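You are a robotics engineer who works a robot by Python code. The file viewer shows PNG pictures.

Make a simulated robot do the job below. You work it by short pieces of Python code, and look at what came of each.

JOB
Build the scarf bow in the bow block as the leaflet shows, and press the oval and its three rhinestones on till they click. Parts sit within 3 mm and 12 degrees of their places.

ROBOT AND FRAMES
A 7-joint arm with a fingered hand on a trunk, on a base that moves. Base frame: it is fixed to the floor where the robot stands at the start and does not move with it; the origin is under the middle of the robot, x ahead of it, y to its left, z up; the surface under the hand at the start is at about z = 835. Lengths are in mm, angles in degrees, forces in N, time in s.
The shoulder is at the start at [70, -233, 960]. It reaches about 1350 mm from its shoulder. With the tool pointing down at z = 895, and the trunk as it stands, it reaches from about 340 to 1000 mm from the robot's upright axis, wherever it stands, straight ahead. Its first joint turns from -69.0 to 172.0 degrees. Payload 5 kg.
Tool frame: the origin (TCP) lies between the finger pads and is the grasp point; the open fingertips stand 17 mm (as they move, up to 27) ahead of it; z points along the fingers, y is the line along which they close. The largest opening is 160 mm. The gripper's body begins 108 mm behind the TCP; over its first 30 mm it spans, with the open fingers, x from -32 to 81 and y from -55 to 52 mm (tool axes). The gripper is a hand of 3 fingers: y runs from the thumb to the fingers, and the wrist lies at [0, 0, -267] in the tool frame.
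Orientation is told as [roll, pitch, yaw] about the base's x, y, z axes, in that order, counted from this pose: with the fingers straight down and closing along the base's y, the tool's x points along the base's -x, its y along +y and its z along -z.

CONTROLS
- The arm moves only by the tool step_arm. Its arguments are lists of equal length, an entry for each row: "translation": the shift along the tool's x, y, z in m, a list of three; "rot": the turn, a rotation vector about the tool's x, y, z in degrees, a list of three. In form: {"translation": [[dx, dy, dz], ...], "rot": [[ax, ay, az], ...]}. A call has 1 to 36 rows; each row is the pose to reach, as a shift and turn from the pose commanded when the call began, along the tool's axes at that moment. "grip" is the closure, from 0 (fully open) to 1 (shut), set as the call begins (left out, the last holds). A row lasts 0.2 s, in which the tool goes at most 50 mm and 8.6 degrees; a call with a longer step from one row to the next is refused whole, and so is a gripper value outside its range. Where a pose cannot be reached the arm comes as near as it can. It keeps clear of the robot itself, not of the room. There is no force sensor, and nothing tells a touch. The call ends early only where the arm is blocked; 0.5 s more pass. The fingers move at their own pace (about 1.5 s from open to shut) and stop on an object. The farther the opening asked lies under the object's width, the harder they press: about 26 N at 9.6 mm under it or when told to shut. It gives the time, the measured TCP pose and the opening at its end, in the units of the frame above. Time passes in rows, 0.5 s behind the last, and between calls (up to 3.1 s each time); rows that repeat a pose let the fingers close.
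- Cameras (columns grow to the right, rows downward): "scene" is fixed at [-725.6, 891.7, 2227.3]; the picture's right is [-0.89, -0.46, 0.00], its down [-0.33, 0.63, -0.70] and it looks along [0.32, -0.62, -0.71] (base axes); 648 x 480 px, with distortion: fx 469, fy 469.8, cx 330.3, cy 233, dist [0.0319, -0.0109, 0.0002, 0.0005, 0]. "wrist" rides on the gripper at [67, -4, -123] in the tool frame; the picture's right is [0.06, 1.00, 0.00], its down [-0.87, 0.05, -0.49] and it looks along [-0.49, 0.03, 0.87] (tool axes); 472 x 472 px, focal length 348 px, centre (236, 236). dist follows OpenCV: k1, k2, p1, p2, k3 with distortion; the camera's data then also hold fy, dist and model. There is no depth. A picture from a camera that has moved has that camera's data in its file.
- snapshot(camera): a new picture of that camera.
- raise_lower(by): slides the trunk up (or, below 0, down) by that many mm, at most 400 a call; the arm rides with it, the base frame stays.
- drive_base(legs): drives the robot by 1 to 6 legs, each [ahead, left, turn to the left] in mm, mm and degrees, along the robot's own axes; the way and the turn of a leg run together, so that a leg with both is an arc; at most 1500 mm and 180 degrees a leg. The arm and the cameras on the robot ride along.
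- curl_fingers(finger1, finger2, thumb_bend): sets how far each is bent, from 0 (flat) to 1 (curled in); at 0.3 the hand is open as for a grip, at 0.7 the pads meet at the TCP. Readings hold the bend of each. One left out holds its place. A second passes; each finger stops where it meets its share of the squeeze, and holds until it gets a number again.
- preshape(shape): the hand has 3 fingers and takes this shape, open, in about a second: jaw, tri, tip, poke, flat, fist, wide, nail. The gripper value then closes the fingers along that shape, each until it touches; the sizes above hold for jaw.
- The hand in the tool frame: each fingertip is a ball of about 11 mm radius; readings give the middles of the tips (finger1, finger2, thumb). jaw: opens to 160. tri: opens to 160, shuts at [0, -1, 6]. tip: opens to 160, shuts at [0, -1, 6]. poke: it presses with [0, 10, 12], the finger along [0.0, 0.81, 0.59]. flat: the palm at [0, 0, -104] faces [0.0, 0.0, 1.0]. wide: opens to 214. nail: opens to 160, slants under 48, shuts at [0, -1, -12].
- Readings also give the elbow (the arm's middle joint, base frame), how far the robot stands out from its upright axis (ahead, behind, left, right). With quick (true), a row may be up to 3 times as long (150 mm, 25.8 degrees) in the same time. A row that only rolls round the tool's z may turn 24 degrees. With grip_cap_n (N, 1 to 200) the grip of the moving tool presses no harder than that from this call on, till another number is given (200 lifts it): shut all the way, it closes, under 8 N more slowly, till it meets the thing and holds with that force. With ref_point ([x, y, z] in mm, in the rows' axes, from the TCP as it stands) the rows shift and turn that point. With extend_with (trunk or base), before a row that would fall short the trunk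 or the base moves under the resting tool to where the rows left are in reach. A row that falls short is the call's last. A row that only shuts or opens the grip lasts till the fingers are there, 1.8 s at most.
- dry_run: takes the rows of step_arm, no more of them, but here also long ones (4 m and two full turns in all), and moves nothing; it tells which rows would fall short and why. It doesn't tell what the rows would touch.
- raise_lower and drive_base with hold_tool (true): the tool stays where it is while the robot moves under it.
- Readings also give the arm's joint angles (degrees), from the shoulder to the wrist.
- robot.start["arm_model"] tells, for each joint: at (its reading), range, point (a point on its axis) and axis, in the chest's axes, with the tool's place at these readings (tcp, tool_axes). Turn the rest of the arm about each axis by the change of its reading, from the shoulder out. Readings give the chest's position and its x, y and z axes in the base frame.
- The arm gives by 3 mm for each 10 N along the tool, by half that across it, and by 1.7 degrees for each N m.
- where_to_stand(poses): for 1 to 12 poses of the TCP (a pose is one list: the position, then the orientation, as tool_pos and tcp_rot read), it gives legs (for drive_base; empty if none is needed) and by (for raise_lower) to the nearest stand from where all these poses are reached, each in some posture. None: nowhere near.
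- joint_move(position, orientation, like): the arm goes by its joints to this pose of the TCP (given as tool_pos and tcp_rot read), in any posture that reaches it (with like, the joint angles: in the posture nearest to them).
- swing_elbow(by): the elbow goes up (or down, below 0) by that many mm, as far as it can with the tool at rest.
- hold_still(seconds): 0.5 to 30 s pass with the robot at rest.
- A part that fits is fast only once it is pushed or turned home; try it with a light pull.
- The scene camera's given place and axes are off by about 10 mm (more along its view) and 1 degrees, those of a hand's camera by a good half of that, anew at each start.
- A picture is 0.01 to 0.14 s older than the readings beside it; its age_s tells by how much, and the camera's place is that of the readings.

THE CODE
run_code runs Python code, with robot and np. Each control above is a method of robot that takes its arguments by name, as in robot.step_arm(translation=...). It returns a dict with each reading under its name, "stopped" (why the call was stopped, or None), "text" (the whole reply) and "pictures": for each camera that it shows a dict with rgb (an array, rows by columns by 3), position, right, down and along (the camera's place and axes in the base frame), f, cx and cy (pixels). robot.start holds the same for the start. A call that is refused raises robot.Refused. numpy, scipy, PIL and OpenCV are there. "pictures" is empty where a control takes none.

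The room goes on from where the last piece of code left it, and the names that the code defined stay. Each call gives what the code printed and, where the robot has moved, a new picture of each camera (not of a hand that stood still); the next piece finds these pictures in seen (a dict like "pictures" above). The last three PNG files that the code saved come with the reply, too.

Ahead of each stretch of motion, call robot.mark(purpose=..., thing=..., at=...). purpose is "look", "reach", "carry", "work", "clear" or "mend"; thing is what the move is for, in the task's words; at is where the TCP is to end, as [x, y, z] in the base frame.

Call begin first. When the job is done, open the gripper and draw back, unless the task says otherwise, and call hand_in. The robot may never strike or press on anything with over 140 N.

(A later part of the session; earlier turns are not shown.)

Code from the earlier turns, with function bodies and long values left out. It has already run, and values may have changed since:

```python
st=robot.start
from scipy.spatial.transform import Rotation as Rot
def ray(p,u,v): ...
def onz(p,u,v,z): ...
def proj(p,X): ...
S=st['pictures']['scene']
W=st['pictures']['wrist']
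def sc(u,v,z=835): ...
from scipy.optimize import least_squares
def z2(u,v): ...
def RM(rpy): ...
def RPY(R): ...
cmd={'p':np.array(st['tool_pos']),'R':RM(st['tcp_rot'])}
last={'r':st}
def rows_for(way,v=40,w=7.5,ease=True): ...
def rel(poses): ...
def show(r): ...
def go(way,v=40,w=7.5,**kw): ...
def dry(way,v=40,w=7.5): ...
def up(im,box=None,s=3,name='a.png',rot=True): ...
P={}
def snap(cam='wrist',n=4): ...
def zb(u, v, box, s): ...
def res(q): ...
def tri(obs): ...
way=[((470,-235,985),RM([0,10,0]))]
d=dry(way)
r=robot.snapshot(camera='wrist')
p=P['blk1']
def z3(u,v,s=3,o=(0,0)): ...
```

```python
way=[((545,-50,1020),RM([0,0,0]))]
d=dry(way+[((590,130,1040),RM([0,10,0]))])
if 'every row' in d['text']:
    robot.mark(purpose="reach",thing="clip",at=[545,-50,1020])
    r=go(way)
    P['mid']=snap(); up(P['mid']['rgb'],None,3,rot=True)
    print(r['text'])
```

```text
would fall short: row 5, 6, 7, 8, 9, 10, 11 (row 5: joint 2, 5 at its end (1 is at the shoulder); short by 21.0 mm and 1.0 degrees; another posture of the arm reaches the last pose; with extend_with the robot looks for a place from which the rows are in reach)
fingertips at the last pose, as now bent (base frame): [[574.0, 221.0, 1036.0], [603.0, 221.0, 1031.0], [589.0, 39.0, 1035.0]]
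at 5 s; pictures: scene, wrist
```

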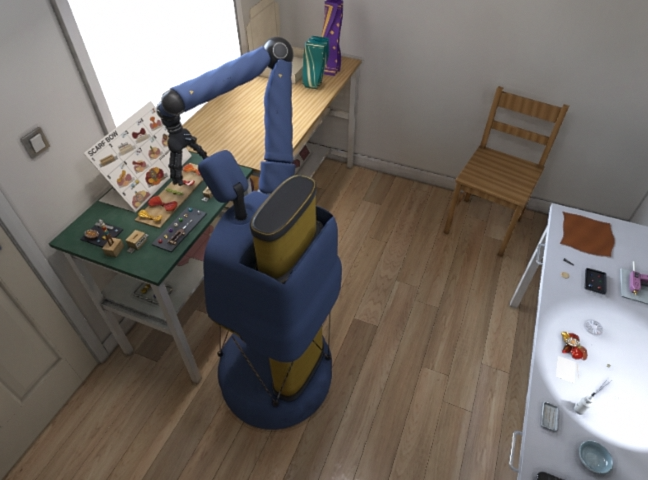

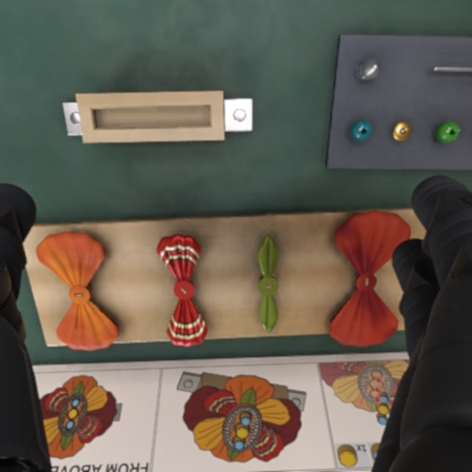

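```python
am=st['arm_model']
Q0=np.array(am['at']);RNG=np.array(am['range']);PT=np.array(am['point']);AX=np.array(am['axis']);AX/=np.linalg.norm(AX,axis=1)[:,None]
TC=np.array(am['tcp']);TA=np.array(am['tool_axes']).T
def fk(q,ret=False):
    R=np.eye(3);t=np.zeros(3);pts=[]
    for i in range(7):
        pts.append(R@PT[i]+t)
        Ri=Rot.from_rotvec(AX[i]*np.radians(q[i]-Q0[i])).as_matrix()
        t=t+R@(PT[i]-Ri@PT[i]);R=R@Ri
    if ret: return np.array(pts)
    return R@TC+t,R@TA
print(fk(last['r']['joint angles'])[0]+[2.5,-4,959.6])
mid=RNG.mean(1);half=(RNG[:,1]-RNG[:,0])/2
def ik(p,R,chest,q0,wm=3):
    def f(q):
        a,B=fk(q)
        return np.r_[(a+chest-p),Rot.from_matrix(B@R.T).as_rotvec()*300,wm*((q-mid)/half)**3]
    s=least_squares(f,np.clip(q0,RNG[:,0]+.1,RNG[:,1]-.1),bounds=(RNG[:,0],RNG[:,1]),max_nfev=60)
    return s.x,np.linalg.norm(s.fun[:6]),np.min(np.minimum(s.x-RNG[:,0],RNG[:,1]-s.x))
poses=[((435,-292,880),5),((435,-292,880),95),((435,-292,880),-85),((435,-292,980),5),((590,-363,850),5),((560,-20,850),5),((640,170,850),5),((640,170,1040),5)]
np.set_printoptions(precision=0,suppress=True)
for dz in [0,200,400,550]:
    print('dz',dz)
    q=np.array(last['r']['joint angles'])
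    for p_,y in poses:
        q,e,m=ik(np.array(p_),RM([0,0,y]),np.array([2,-4,960+dz]),q)
        print(p_,y,q,round(e,1),round(m),fk(q,True)[3]+[2,-4,960+dz])
np.set_printoptions(precision=2,suppress=True)
```

```text
[ 470.51 -228.81  989.87]
dz 0
(435, -292, 880) 5 [-10. 132.  36. 143. -62.  39.  76.] 0.1 1 [ 166. -631. 1348.]
(435, -292, 880) 95 [-10. 132.  36. 143. -62.  39. -14.] 0.1 1 [ 166. -631. 1348.]
(435, -292, 880) -85 [-10. 132.  36. 143. -62.  39. 166.] 0.1 1 [ 166. -630. 1348.]
(435, -292, 980) 5 [ -1. 136.  36. 137. -66.  52.  70.] 0.0 7 [ 108. -604. 1383.]
(590, -363, 850) 5 [-22. 135.  30. 125. -64.  33.  58.] 0.0 12 [ 251. -616. 1332.]
(560, -20, 850) 5 [-61. 147.  89. 127. -81.  27.  92.] 35.5 0 [ 500. -505. 1201.]
(640, 170, 850) 5 [-66. 147.  88. 121. -64.  20.  92.] 165.6 0 [ 519. -505. 1163.]
(640, 170, 1040) 5 [-50. 147.  88. 115. -63.  35.  94.] 175.0 0 [ 446. -505. 1280.]
dz 200
(435, -292, 880) 5 [-28. 147.  15. 144. -36.  14.  76.] 28.2 0 [ 322. -528. 1569.]
(435, -292, 880) 95 [-28. 147.  15. 144. -36.  14. -14.] 28.3 0 [ 322. -528. 1569.]
(435, -292, 880) -85 [-28. 147.  15. 144. -36.  14. 166.] 28.2 0 [ 322. -528. 1569.]
(435, -292, 980) 5 [-13. 147.  16. 144. -39.  28.  76.] 21.6 0 [ 213. -527. 1620.]
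(590, -363, 850) 5 [-41. 132.  29. 128. -56.  12.  61.] 0.0 15 [ 348. -639. 1434.]
(560, -20, 850) 5 [-66. 147.  68. 131. -63.   9.  92.] 53.8 0 [ 523. -508. 1351.]
(640, 170, 850) 5 [-66. 147.  68. 125. -47.   8.  89.] 188.1 0 [ 523. -508. 1350.]
(640, 170, 1040) 5 [-66. 147.  87. 121. -63.  19.  92.] 165.6 0 [ 519. -505. 1362.]
dz 400
(435, -292, 880) 5 [-62. 136.  28. 142. -46. -17.  75.] 0.1 2 [ 456. -607. 1529.]
(435, -292, 880) 95 [-62. 136.  28. 142. -46. -17. -15.] 0.1 2 [ 456. -607. 1529.]
(435, -292, 880) -85 [ -66.  147.   33.  144.  -54.  -20. -172.] 61.6 0 [ 523. -520. 1532.]
(435, -292, 980) 5 [ -66.  147.   60.  144.  -79.   -2. -172.] 470.6 0 [ 524. -510. 1546.]
(590, -363, 850) 5 [ -66.  147.   -8.  144.  -84. -115. -172.] 450.3 0 [ 512. -542. 1521.]
(560, -20, 850) 5 [ -66.  147.   67.  144.  -63.   -4. -172.] 495.3 0 [ 523. -508. 1550.]
(640, 170, 850) 5 [ -66.  147.   73.  144.  -57.   -6. -172.] 552.6 0 [ 522. -507. 1553.]
(640, 170, 1040) 5 [ -66.  147.   87.  144.  -61.    2. -172.] 486.7 0 [ 520. -505. 1562.]
dz 550
(435, -292, 880) 5 [-66. 147.   7. 133. -16. -18.  63.] 64.7 0 [ 518. -533. 1673.]
(435, -292, 880) 95 [-66. 147.   7. 133. -16. -18. -27.] 64.7 0 [ 518. -533. 1673.]
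(435, -292, 880) -85 [-66. 147.   7. 133. -16. -18. 153.] 64.7 0 [ 518. -533. 1673.]
(435, -292, 980) 5 [-66. 142.  21. 138. -37. -21.  73.] 0.1 0 [ 497. -565. 1666.]
(590, -363, 850) 5 [-66. 147.   7. 117. -15.  -5.  58.] 67.3 0 [ 518. -533. 1673.]
(560, -20, 850) 5 [-66. 147.  28. 129. -22.  -8.  72.] 220.1 0 [ 522. -522. 1679.]
(640, 170, 850) 5 [-66. 147.  37. 126. -21.  -5.  75.] 344.4 0 [ 524. -518. 1683.]
(640, 170, 1040) 5 [-66. 147.  52. 126. -33.   0.  83.] 242.0 0 [ 524. -512. 1691.]
at 5 s; pictures: none, as the robot has not moved
```

```python
import time
ps=[[435,-292,880,0,0,5],[435,-292,880,0,0,95],[435,-292,980,0,0,-50],[590,-363,850,0,0,5],[560,-20,850,0,0,5],[640,170,850,0,0,5],[640,170,1040,0,0,5],[640,230,850,0,0,5]]
print(robot.where_to_stand(poses=ps)['text'])
rng=np.random.default_rng(0)
np.set_printoptions(precision=0,suppress=True)
t0=time.time()
for dz in [0,250,500]:
    for p_,y in [((435,-292,880),5),((640,170,850),5)]:
        sols=[]
        for k in range(12):
            q,e,m=ik(np.array(p_),RM([0,0,y]),np.array([2,-4,960+dz]),mid+half*rng.uniform(-.8,.8,7))
            if e<1 and not any(np.abs(q-s).max()<15 for s in sols):
                sols.append(q);print(dz,p_,q,round(m),fk(q,True)[3]+[2,-4,960+dz])
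print(time.time()-t0)
np.set_printoptions(precision=2,suppress=True)
```

```text
legs: []
by: 0.0
0 (435, -292, 880) [-10. 132.  36. 143. -62.  39.  76.] 1 [ 166. -631. 1348.]
0 (435, -292, 880) [ 153.   57. -120.  143.  -80.   40.   76.] 1 [ 236. -684. 1254.]
0 (640, 170, 850) [ 132.    4. -112.  102.  -61.   37.   95.] 23 [ 495. -232. 1331.]
250 (640, 170, 850) [ 111.    2. -115.  104.  -61.   14.   96.] 23 [ 602. -216. 1395.]
500 (435, -292, 880) [  80.   58. -116.  134.  -67.  -27.   67.] 10 [ 391. -690. 1394.]
500 (640, 170, 850) [  85.    1. -116.   92.  -64.   -5.   85.] 20 [ 629. -211. 1400.]
500 (640, 170, 850) [  19.   -6.  -43.   96.   22. -115.  -72.] 0 [ 278. -152.  945.]
8.209236860275269
at 5 s; pictures: scene, wrist
```

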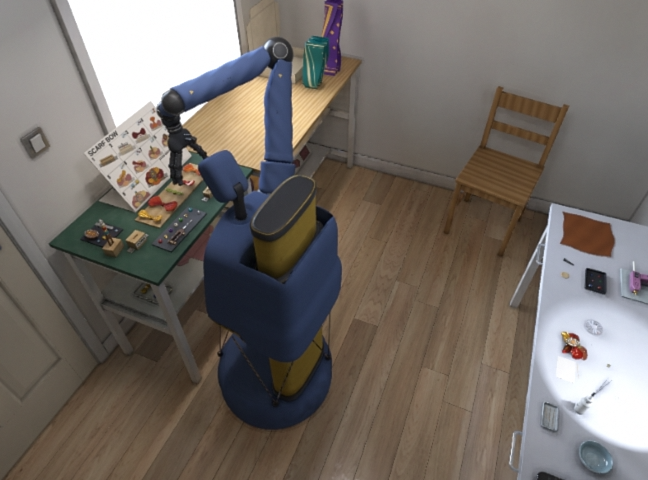

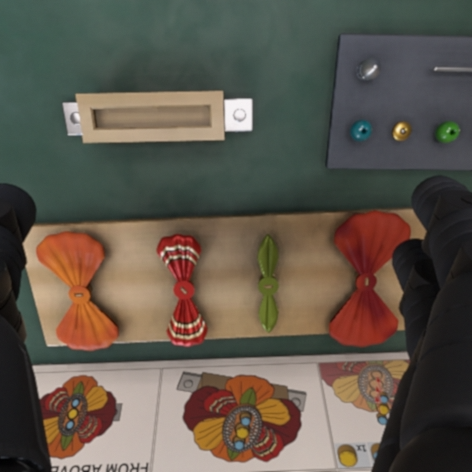

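```python
poses=[((435,-292,880),5),((435,-292,880),-85),((435,-292,1000),5),((590,-363,850),5),((560,-20,850),5),((640,170,850),5),((640,170,1040),5),((640,240,850),5)]
np.set_printoptions(precision=0,suppress=True)
def stand(dx,dy,h,dz,verbose=False):
    Rb=Rot.from_euler('z',h,degrees=True).as_matrix()
    q=np.array(last['r']['joint angles']);ms=[]
    for p_,y in poses:
        q,e,m=ik(Rb.T@(np.array(p_)-[dx,dy,0]),RM([0,0,y-h]),np.array([2,-4,960+dz]),q)
        ms.append(m if e<1 else -e)
        if verbose: print(p_,y,q,round(e,1),round(m),Rb@(fk(q,True)[3]+[2,-4,960+dz])+[dx,dy,0])
    return np.array(ms)
for dx,dy,h in [(-120,300,0),(-120,450,0),(-200,450,0),(-120,200,20),(-200,100,30),(-200,300,15),(-250,0,35)]:
    for dz in [0,150]:
        print(dx,dy,h,dz,stand(dx,dy,h,dz))
```

```text
-120 300 0 0 [ 14.  14.   6.  12.   7. -17. -53. -50.]
-120 300 0 150 [ 22.  22.  16.  18.   9. -16. -23. -55.]
-120 450 0 0 [ 14.  14.   6.  11.  11.   1. -16.   0.]
-120 450 0 150 [22. 23. 15. 18. 16.  3.  0.  0.]
-200 450 0 0 [ 12.  13.   4.   6.   7.   0. -43. -14.]
-200 450 0 150 [21. 21. 14. 13. 11.  0. -3. -8.]
-120 200 20 0 [11. 11.  3. 15. 15.  4.  0.  0.]
-120 200 20 150 [13. 13. 12. 24. 16.  6.  3.  1.]
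-200 100 30 0 [10. 11.  3. 15. 14.  4. -6.  0.]
-200 100 30 150 [13. 13. 12. 23. 20.  7.  2.  2.]
-200 300 15 0 [ 13.  13.   5.  15.  13.   2. -13.   0.]
-200 300 15 150 [22. 22. 15. 24. 18.  5.  1.  1.]
-250 0 35 0 [ 12.  13.   5.  15.  12.   0. -25.   0.]
-250 0 35 150 [14. 14. 14. 24. 17.  3.  0.  0.]
at 5 s; pictures: none, as the robot has not moved
```

```python
for dx,dy,h in [(-100,350,15),(-100,300,25),(-120,400,20),(-100,450,10),(-100,250,30)]:
    for dz in [150,250]:
        print(dx,dy,h,dz,stand(dx,dy,h,dz))
stand(-100,330,20,200,True)
up(seen['scene']['rgb'],(20,150,400,480),3,rot=False)
```

```text
-100 350 15 150 [18. 19. 12. 24. 19. 12.  7.  7.]
-100 350 15 250 [25. 25. 17. 31. 20. 12. 10.  7.]
-100 300 25 150 [12. 12.  6. 21. 14. 17. 11. 13.]
-100 300 25 250 [18. 18. 11. 28. 15. 18. 15. 13.]
-120 400 20 150 [16. 16. 10. 24. 22. 18. 11. 14.]
-120 400 20 250 [22. 22. 15. 31. 23. 19. 15. 15.]
-100 450 10 150 [20. 21. 13. 25. 23. 13.  8.  9.]
-100 450 10 250 [27. 27. 19. 31. 26. 13. 11.  9.]
-100 250 30 150 [ 9.  9.  3. 19. 11. 18. 12. 14.]
-100 250 30 250 [14. 14.  8. 25. 12. 19. 16. 14.]
(435, -292, 880) 5 [ 30. 129. -58. 122. -55.  17.  24.] 0.0 18 [  64. -345. 1455.]
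(435, -292, 880) -85 [ 31. 128. -58. 122. -56.  17. 114.] 0.0 19 [  62. -347. 1451.]
(435, -292, 1000) 5 [ 31. 135. -49. 120. -63.  28.  22.] 0.0 12 [  21. -313. 1501.]
(590, -363, 850) 5 [  6. 121. -43.  99. -51.  25.  20.] 0.0 26 [ 214. -330. 1430.]
(560, -20, 850) 5 [-13. 121.  -6. 127. -56.  12.  58.] 0.0 17 [ 304. -285. 1432.]
(640, 170, 850) 5 [-42. 132.  27. 120. -56.  15.  74.] 0.0 15 [ 451. -150. 1429.]
(640, 170, 1040) 5 [-25. 135.  27. 117. -64.  33.  70.] 0.0 12 [ 367. -152. 1523.]
(640, 240, 850) 5 [-48. 136.  35. 118. -56.  16.  80.] 0.0 11 [ 484.  -99. 1426.]
at 5 s; pictures: a.png
```

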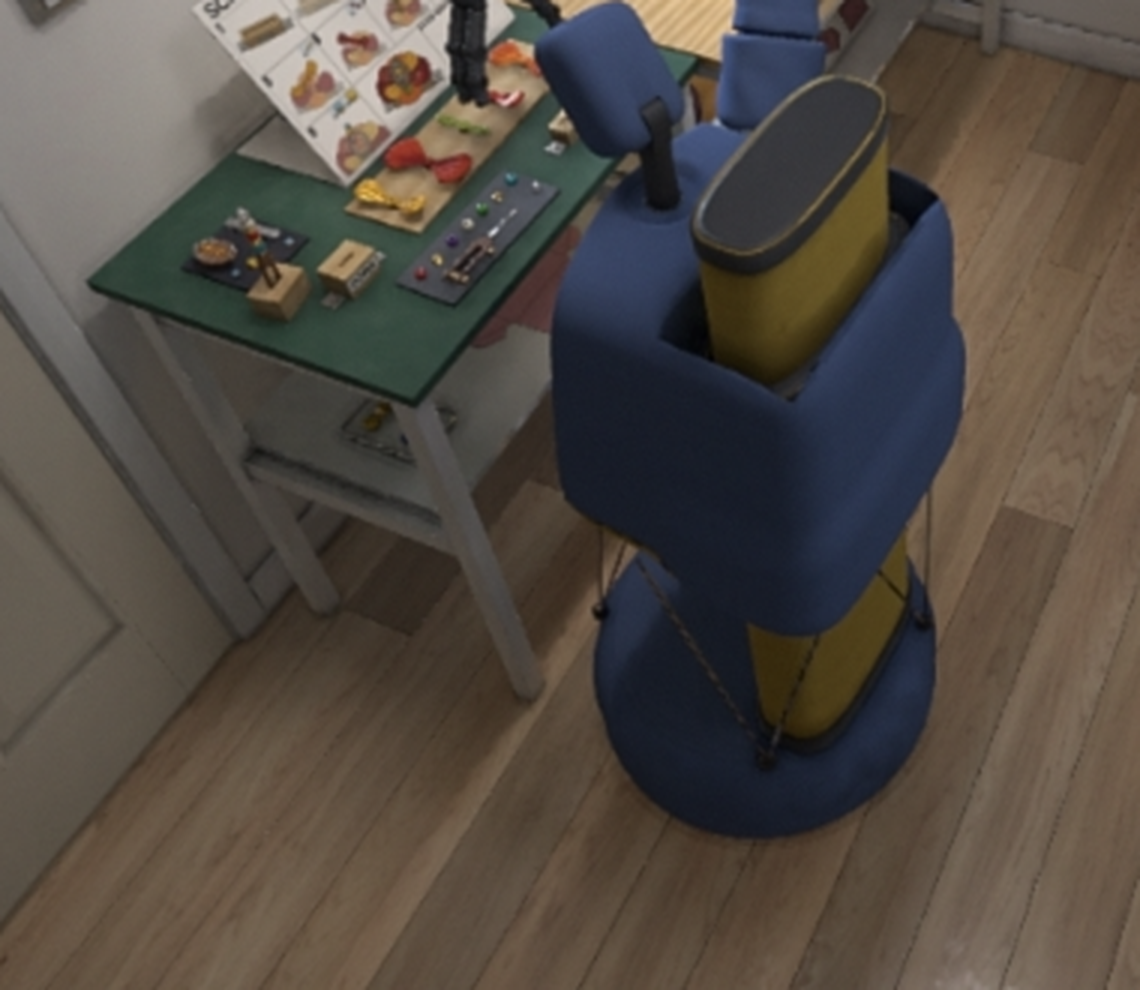

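```python
np.set_printoptions(precision=2,suppress=True)
robot.mark(purpose="reach",thing="clip",at=[403,324,1233])
r=robot.raise_lower(by=250);print(r['tool_pos'],r['stopped'])
r=robot.drive_base(legs=[[-120,120,0],[44,278,18]]);print(r['text'])
last['r']=r
cmd['p'],cmd['R']=np.array(r['tool_pos']),RM(r['tcp_rot'])
```

```text
[472.9, -234.0, 1233.7] None
time_s: 11.8
tool_pos: [402.0, 318.1, 1235.3]
tcp_rot: [0.2, 9.9, 18.6]
opening: 160.1
shape: jaw
bend: [0.3, 0.3, 0.3]
fingertips: [[15.5, 89.6, 5.5], [-15.3, 90.4, 5.4], [0.7, -91.6, 5.4]]
joint angles: [-14.7, 142.2, 46.2, 127.9, -69.5, 58.7, 75.0]
elbow: [257.9, -63.8, 1649.2]
trunk travel left (down, up): [-599.0, 341.0]
robot x, y, heading: [-117.7, 393.8, 18.4]
stands out: [579.0, 280.0, 280.0, 662.0]
chest position: [-116.6, 390.5, 1208.8]
chest axes: [[0.9489, 0.3157, -0.0024], [-0.3156, 0.9489, 0.0052], [0.0039, -0.0041, 1.0]]
at 12 s; pictures: scene, wrist
```

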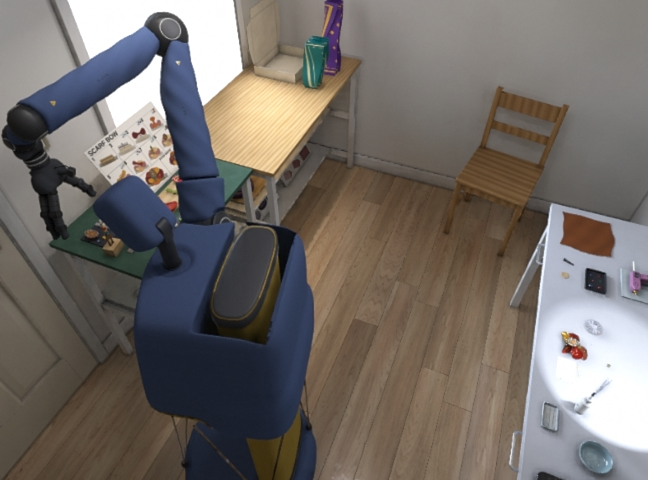

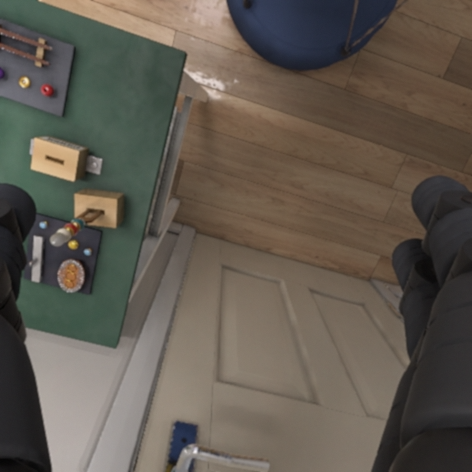

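```python
P['hi']=snap();p=P['hi']
up(p['rgb'],(0,120,160,320),7,rot=False)
for n,uv,z in [('clip',(37,258),842),('oval',(71,276),842),('b1',(43,225),840),('y',(73,244),840),('b2',(87,252),840),('pinbase',(98,211),870),('corner',(186,53),835),('corner',(116,346),835)]:
    print(n,onz(p,*uv,z))
b=onz(p,98,211,870)
for z in [900,950,1000,1050]: print(z,onz(p,57,240,z))
```

```text
clip [687.27  90.11 842.  ]
oval [698.99 148.6  842.  ]
b1 [628.56  86.89 840.  ]
y [642.81 138.03 840.  ]
b2 [648.17 162.26 840.  ]
pinbase [562.06 169.38 870.  ]
corner [313.59 215.2  835.  ]
corner [812.55 254.31 835.  ]
900 [613.17 134.09 900.  ]
950 [586.25 151.89 950.  ]
1000 [ 559.33  169.68 1000.  ]
1050 [ 532.41  187.48 1050.  ]
at 12 s; pictures: a.png
```

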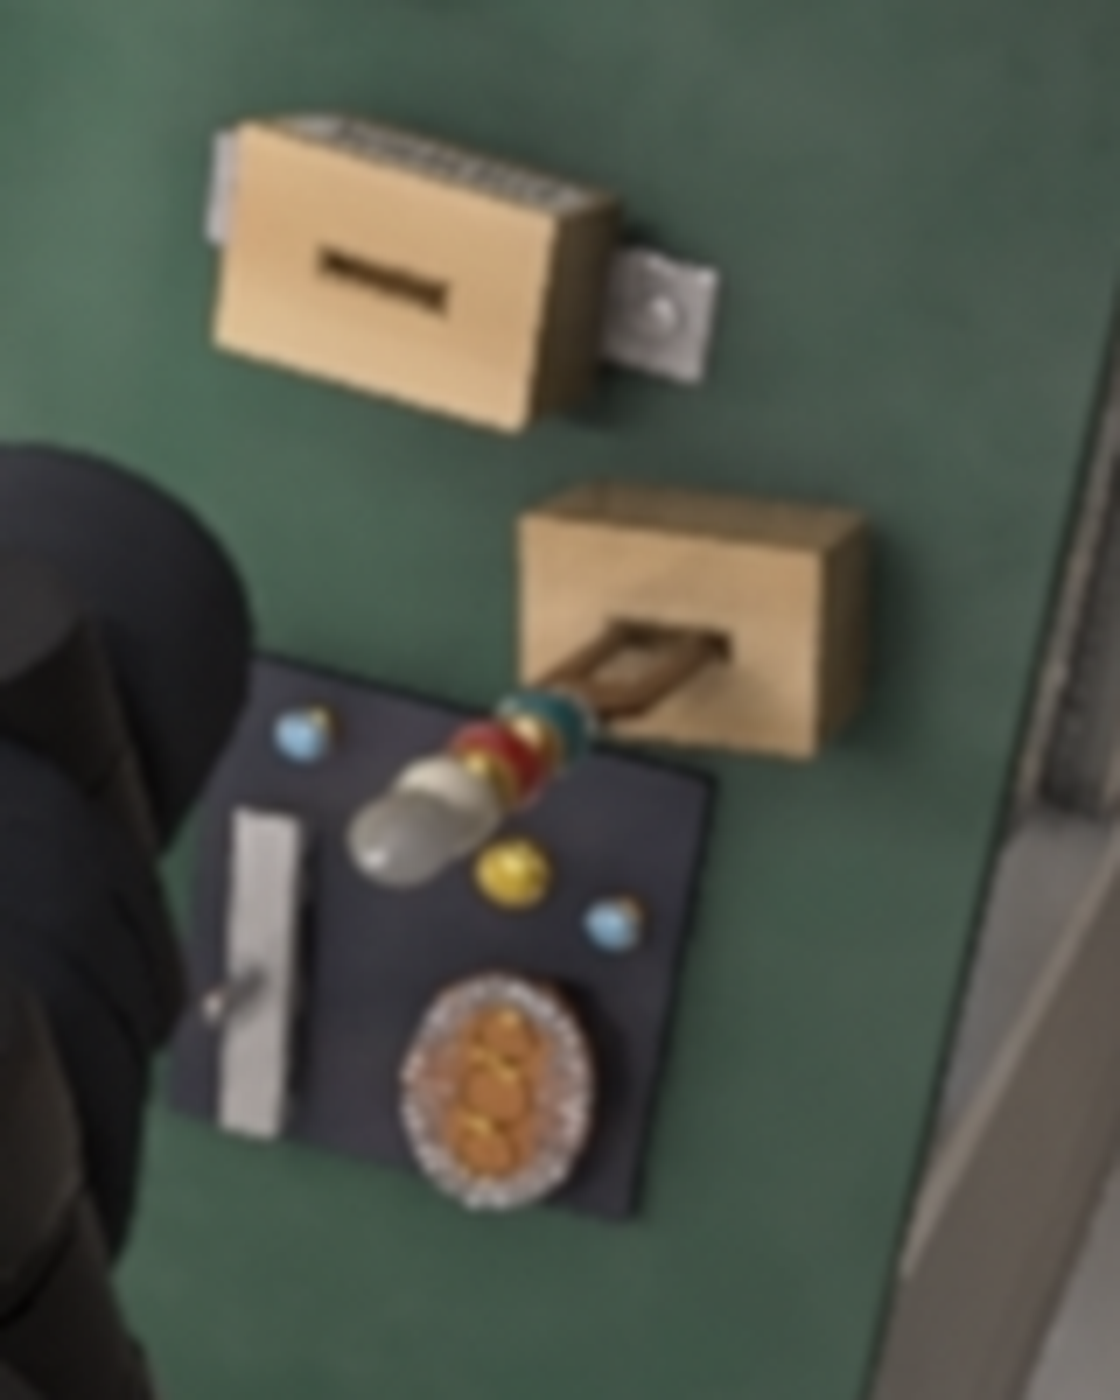

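```python
way=[((640,70,1050),RM([0,5,10]))]
d=dry(way)
if 'every row' in d['text']:
    robot.mark(purpose="reach",thing="clip",at=[640,70,1050])
    r=robot.preshape(shape='nail');print(r['text'])
    r=go(way,v=45)
    P['c1']=snap(); up(P['c1']['rgb'],None,3,rot=False)
    print(r['text'])
```

```text
every row is in reach
fingertips at the last pose, as now bent (base frame): [[608.0, 158.0, 1046.0], [637.0, 163.0, 1043.0], [654.0, -19.0, 1046.0]]
time_s: 12.7
tool_pos: [401.5, 321.0, 1234.9]
tcp_rot: [0.0, 10.0, 18.5]
opening: 160.1
shape: nail
bend: [0.3, 0.3, 0.3]
fingertips: [[15.5, 89.6, 5.5], [-15.3, 90.4, 5.4], [0.7, -91.6, 5.4]]
joint angles: [-14.9, 142.4, 46.4, 127.8, -69.4, 58.8, 75.2]
elbow: [255.2, -63.6, 1649.0]
trunk travel left (down, up): [-599.0, 341.0]
robot x, y, heading: [-119.3, 393.2, 18.3]
stands out: [579.0, 280.0, 280.0, 658.0]
chest position: [-115.5, 390.2, 1207.4]
chest axes: [[0.9492, 0.3148, -0.0026], [-0.3148, 0.9492, 0.0038], [0.0037, -0.0028, 1.0]]
t 15.6 pos [637.7, 70.9, 1050.9] rot [-0.4, 5.2, 9.9] open 160.1 stopped None | cmd [ 640.   70. 1050.] [ 0.  5. 10.]
time_s: 15.6
tool_pos: [637.7, 70.9, 1050.9]
tcp_rot: [-0.4, 5.2, 9.9]
opening: 160.1
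shape: nail
bend: [0.3, 0.3, 0.3]
fingertips: [[15.5, 89.6, 5.5], [-15.3, 90.4, 5.4], [0.7, -91.6, 5.4]]
joint angles: [-21.4, 130.6, 14.9, 110.4, -68.8, 33.7, 46.8]
elbow: [313.5, -149.2, 1542.1]
joints allow a turn about the tool's z of: [120.0, -220.0]
trunk travel left (down, up): [-599.0, 341.0]
robot x, y, heading: [-119.3, 393.2, 18.3]
stands out: [703.0, 280.0, 280.0, 762.0]
chest position: [-116.1, 388.9, 1207.5]
chest axes: [[0.9492, 0.3148, -0.0032], [-0.3148, 0.9492, 0.0053], [0.0047, -0.004, 1.0]]
at 16 s; pictures: scene, wrist, a.png
```

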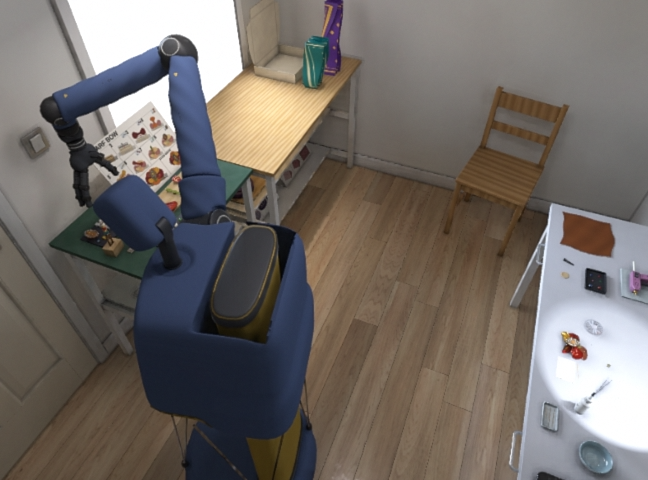

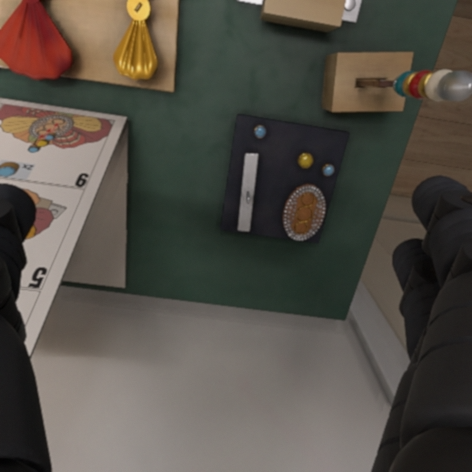

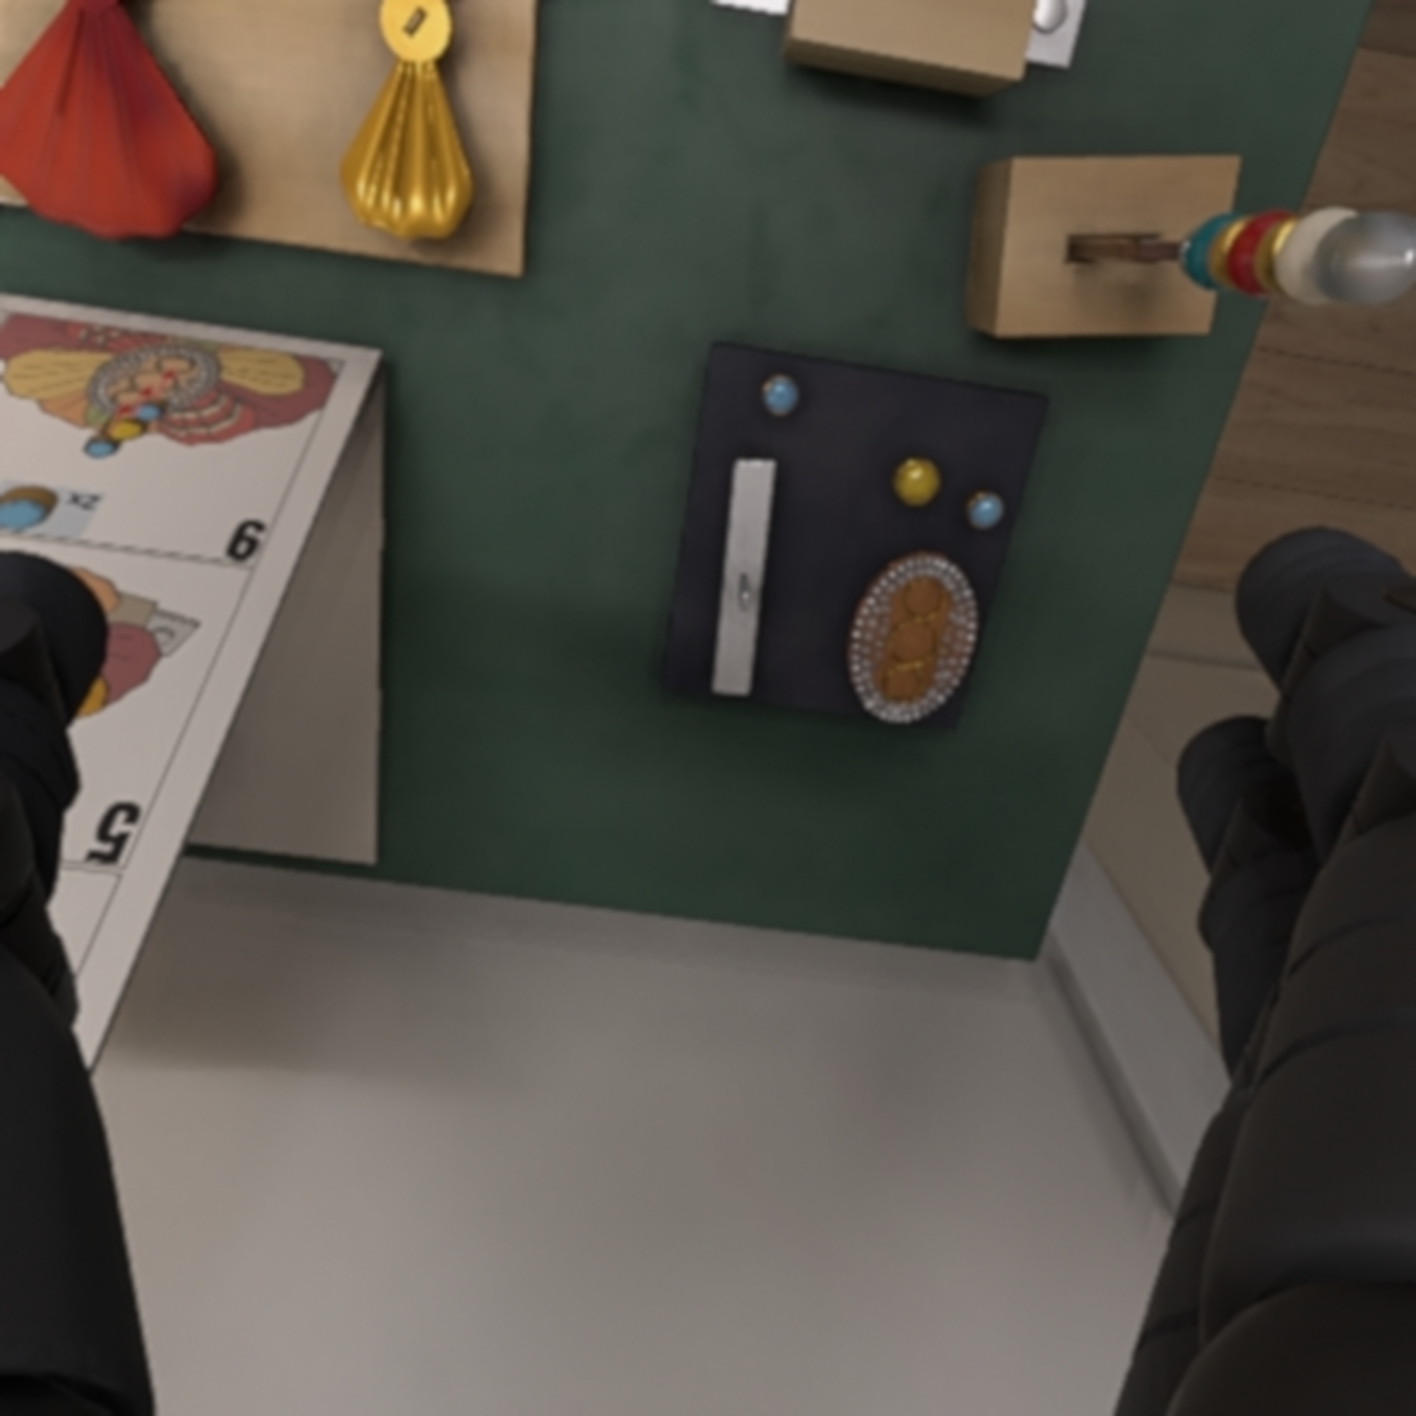

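```python
a,b=P['hi'],P['c1']
def za(u,v): return z3(u,v,7,(0,120))
for n,ua,ub in [('c1',(235,808),(737,461)),('c2',(301,815),(775,461)),('c3',(277,1138),(749,694)),('c4',(219,1130),(713,693)),('b1',(301,737),(780,396)),('y',(513,875),(916,482)),('b2',(612,925),(984,510)),('oval',(497,1090),(913,640)),('matc',(718,775),(1048,398)),('pintop',(395,840),(1385,258)),('blkc',(521,517),(1013,158)),('blkc',(823,550),(1241,156)),('blkc',(815,757),(1209,333))]:
    X,e=tri([(a,za(*ua)),(b,z3(*ub))]);print(n,X,np.round(e,1).tolist())
print(tri([(a,(116,346)),(b,z3(1036,961))]))
print(onz(b,*z3(381,351),835),onz(b,*z3(376,863),835),onz(b,*z3(416,22),842))
up(b['rgb'],(210,100,360,250),9,rot=False)
```

```text
c1 [643.1   81.98 854.5 ] [[0.1, 0.0], [0.0, -0.0]]
c2 [641.28  94.07 850.49] [[-0.0, -0.1], [0.1, 0.2]]
c3 [720.38 106.   853.41] [[-0.0, -0.7], [0.3, 1.1]]
c4 [722.24  93.72 854.88] [[-0.0, -0.7], [0.3, 1.1]]
b1 [622.02  90.62 851.76] [[-0.1, -0.4], [0.3, 0.7]]
y [638.23 140.22 848.67] [[-0.1, -0.6], [0.4, 1.1]]
b2 [641.59 164.14 849.37] [[-0.1, -0.6], [0.3, 1.0]]
oval [685.93 152.56 859.69] [[0.0, -0.4], [0.2, 0.7]]
matc [603.84 174.91 837.51] [[0.0, -0.0], [0.1, 0.1]]
pintop [560.87 167.13 996.46] [[-0.0, -0.2], [0.2, 0.6]]
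blkc [547.05 131.9  874.51] [[-0.1, -0.3], [0.3, 0.7]]
blkc [532.08 190.52 871.76] [[-0.0, -0.1], [0.1, 0.3]]
blkc [575.35 200.93 872.91] [[-0.1, -0.6], [0.3, 1.1]]
(array([817.17, 254.01, 830.49]), [array([-0.01,  0.37]), array([-0.02, -0.52])])
[639.53 -34.39 835.  ] [830.68 -15.86 835.  ] [549.76 -32.38 842.  ]
at 16 s; pictures: a.png
```

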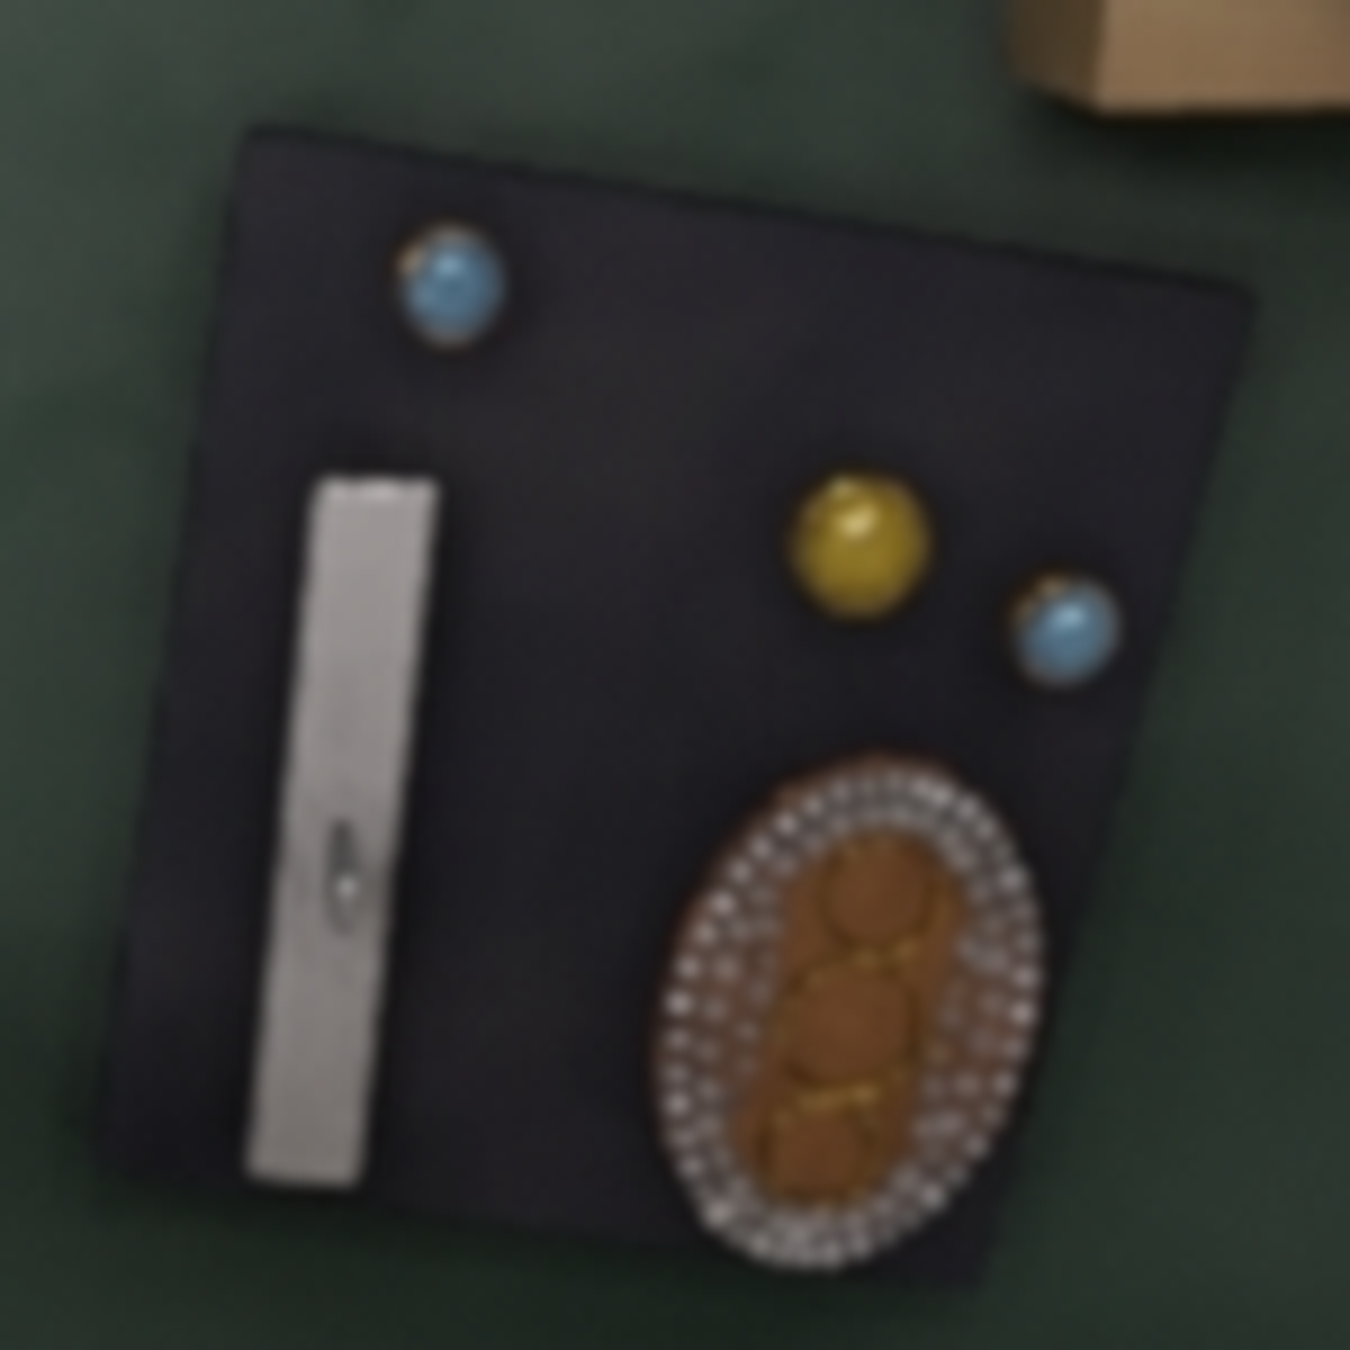

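```python
def snap(cam='wrist',n=4):
    ps=[robot.snapshot(camera=cam)['pictures'][cam] for i in range(n)]
    p=dict(ps[-1]); p['rgb']=np.mean([q['rgb'].astype(float) for q in ps],0).round().astype(np.uint8)
    p['tool']=(np.array(last['r']['tool_pos']),RM(last['r']['tcp_rot']))
    p['cmd']=(cmd['p'].copy(),cmd['R'].copy()); p['tips']=np.array(last['r']['fingertips']); p['q']=last['r']['joint angles']
    return p
P['c1']['cmd']=(cmd['p'].copy(),cmd['R'].copy())
P['leaf']['cmd']=(np.array([620,-300,1100.]),RM([0,-22,4]));P['blk1']['cmd']=(np.array([470,-235,985.]),RM([0,10,0]))
robot.mark(purpose="reach",thing="clip",at=[682,94,925])
r=go([((682,94,925),RM([0,0,8.5]))],v=25,grip=0.8)
P['c2']=snap(); up(P['c2']['rgb'],None,3,rot=False)
print(r['text'])
```

```text
t 17.4 pos [680.4, 95.1, 924.8] rot [-0.2, 0.1, 8.4] open 60.6 stopped None | cmd [682.  94. 925.] [0.  0.  8.5]
time_s: 17.4
tool_pos: [680.4, 95.1, 924.8]
tcp_rot: [-0.2, 0.1, 8.4]
opening: 60.6
shape: nail
bend: [0.62, 0.62, 0.5]
fingertips: [[15.0, 32.6, -9.8], [-14.8, 32.7, -9.5], [0.2, -50.1, 4.2]]
joint angles: [-34.3, 128.3, 17.3, 110.1, -57.8, 21.0, 53.5]
elbow: [375.8, -143.2, 1485.1]
joints allow a turn about the tool's z of: [120.0, -230.0]
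trunk travel left (down, up): [-599.0, 341.0]
robot x, y, heading: [-119.3, 393.2, 18.3]
stands out: [729.0, 280.0, 280.0, 776.0]
chest position: [-116.0, 388.9, 1207.5]
chest axes: [[0.9492, 0.3148, -0.0033], [-0.3148, 0.9492, 0.0053], [0.0048, -0.004, 1.0]]
at 18 s; pictures: scene, wrist, a.png
```

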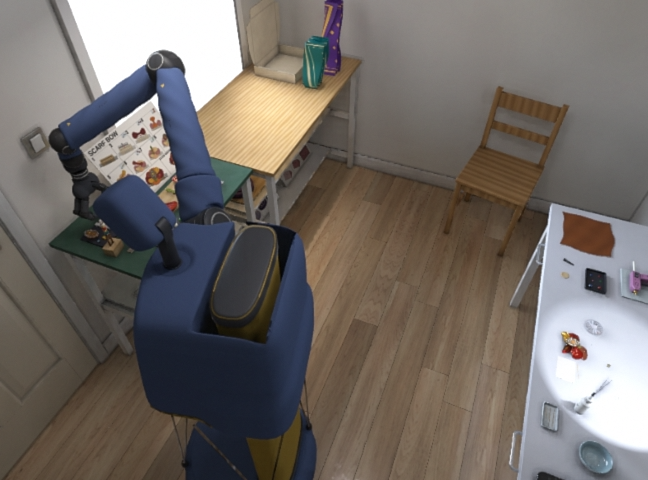

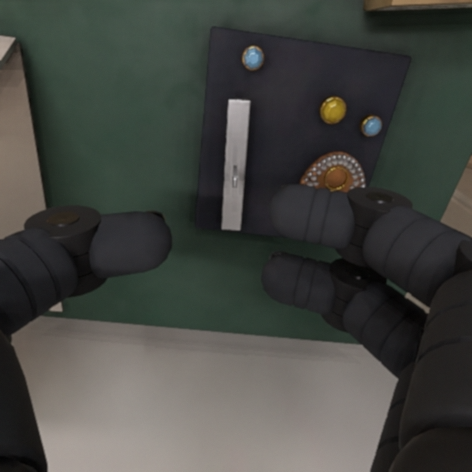

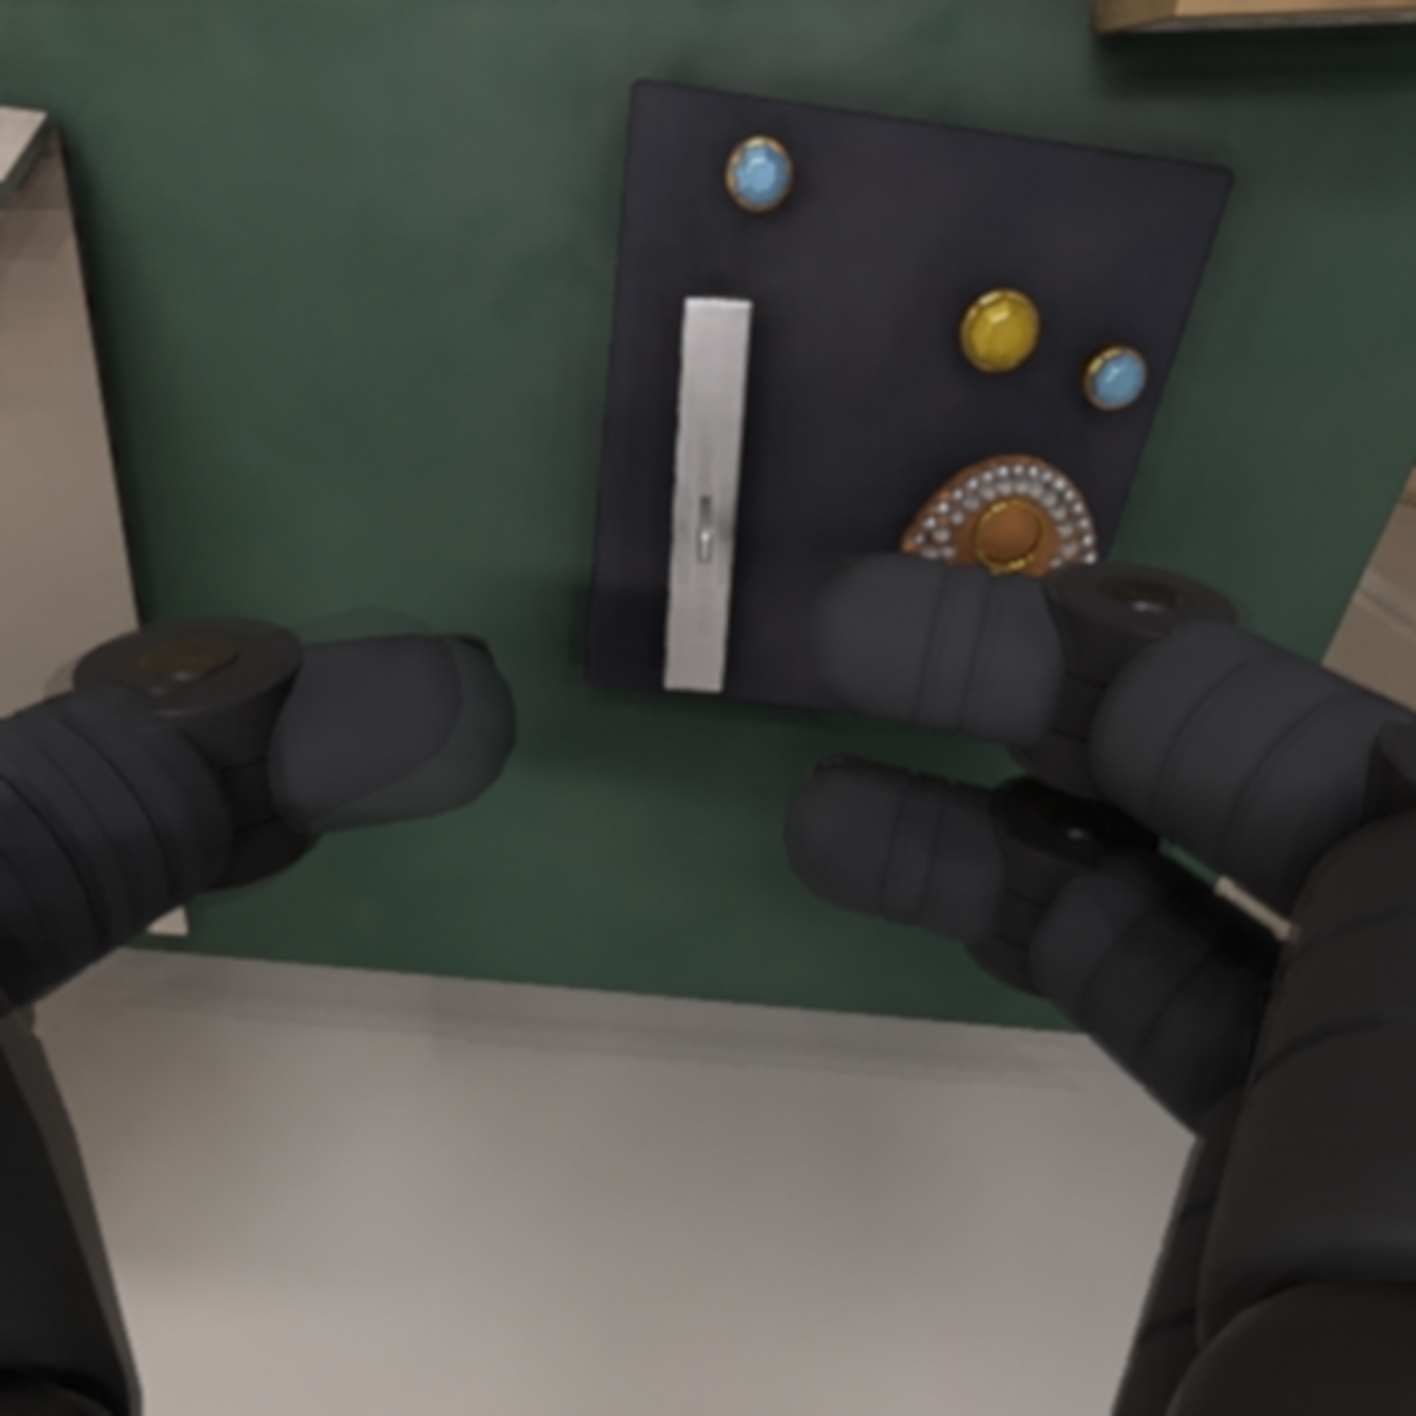

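```python
r=robot.hold_still(seconds=0.5);last['r']=r;print(r['text'])
P['c2']=snap();p=P['c2']
def camtool(p):
    tp,tR=p['tool']
    return dict(position=tR.T@(p['position']-tp),right=tR.T@p['right'],down=tR.T@p['down'],along=tR.T@p['along'],f=p['f'],cx=p['cx'],cy=p['cy'])
np.set_printoptions(precision=4,suppress=True)
for k in P: print(k,camtool(P[k]))
np.set_printoptions(precision=2,suppress=True)
C=camtool(p)
for t in p['tips']: print(t,(proj(C,t)+.5)*3)
def onx(p,u,v,x):
    o,d=ray(p,u,v); return o+d*(x-o[0])/d[0]
for x in (10,12,14): print(onx(C,*z3(188,665),x),onx(C,*z3(1140,600),x+15))
up(p['rgb'],(0,150,472,400),3,rot=False)
```

```text
time_s: 18.5
tool_pos: [680.8, 95.1, 924.3]
tcp_rot: [-0.1, 0.1, 8.4]
opening: 32.9
shape: nail
bend: [0.67, 0.67, 0.52]
fingertips: [[14.1, 26.4, -12.0], [-15.2, 26.2, -11.4], [0.0, -28.6, -12.7]]
joint angles: [-34.3, 128.3, 17.3, 110.1, -57.7, 20.9, 53.5]
elbow: [374.9, -144.1, 1480.9]
trunk travel left (down, up): [-599.0, 341.0]
robot x, y, heading: [-119.3, 393.2, 18.3]
stands out: [729.0, 280.0, 280.0, 776.0]
chest position: [-115.7, 389.0, 1207.5]
chest axes: [[0.9491, 0.3148, -0.0035], [-0.3148, 0.9491, 0.0054], [0.005, -0.004, 1.0]]
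leaf {'position': array([  65.7902,   -2.6282, -124.9406]), 'right': array([0.0597, 0.9982, 0.001 ]), 'down': array([-0.869 ,  0.0525, -0.4922]), 'along': array([-0.4914,  0.0285,  0.8705]), 'f': 348.5, 'cx': 236.0, 'cy': 236.0}
blk1 {'position': array([  68.0839,   -2.4405, -124.2445]), 'right': array([ 0.0604,  0.9982, -0.0015]), 'down': array([-0.8699,  0.0519, -0.4905]), 'along': array([-0.4895,  0.0309,  0.8715]), 'f': 348.5, 'cx': 236.0, 'cy': 236.0}
hi {'position': array([  66.5995,   -2.888 , -123.4993]), 'right': array([0.0595, 0.9982, 0.0013]), 'down': array([-0.8692,  0.0525, -0.4918]), 'along': array([-0.491 ,  0.0283,  0.8707]), 'f': 348.5, 'cx': 236.0, 'cy': 236.0}
c1 {'position': array([  67.4494,   -3.3308, -125.9853]), 'right': array([ 0.0621,  0.9981, -0.0006]), 'down': array([-0.8683,  0.0538, -0.4931]), 'along': array([-0.4921,  0.0312,  0.87  ]), 'f': 348.5, 'cx': 236.0, 'cy': 236.0}
c2 {'position': array([  65.695 ,   -3.4844, -123.0796]), 'right': array([ 0.0616,  0.9981, -0.0014]), 'down': array([-0.8695,  0.053 , -0.491 ]), 'along': array([-0.4901,  0.0316,  0.8712]), 'f': 348.5, 'cx': 236.0, 'cy': 236.0}
[ 14.1  26.4 -12. ] [934.69 640.7 ]
[-15.2  26.2 -11.4] [895.19 839.  ]
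[  0.  -28.6 -12.7] [469.6  722.59]
[ 10.   -57.33 -20.4 ] [ 25.    44.12 -22.79]
[ 12.   -55.39 -24.08] [ 27.    41.78 -27.71]
[ 14.   -53.46 -27.77] [ 29.    39.44 -32.64]
at 19 s; pictures: scene, wrist, a.png
```

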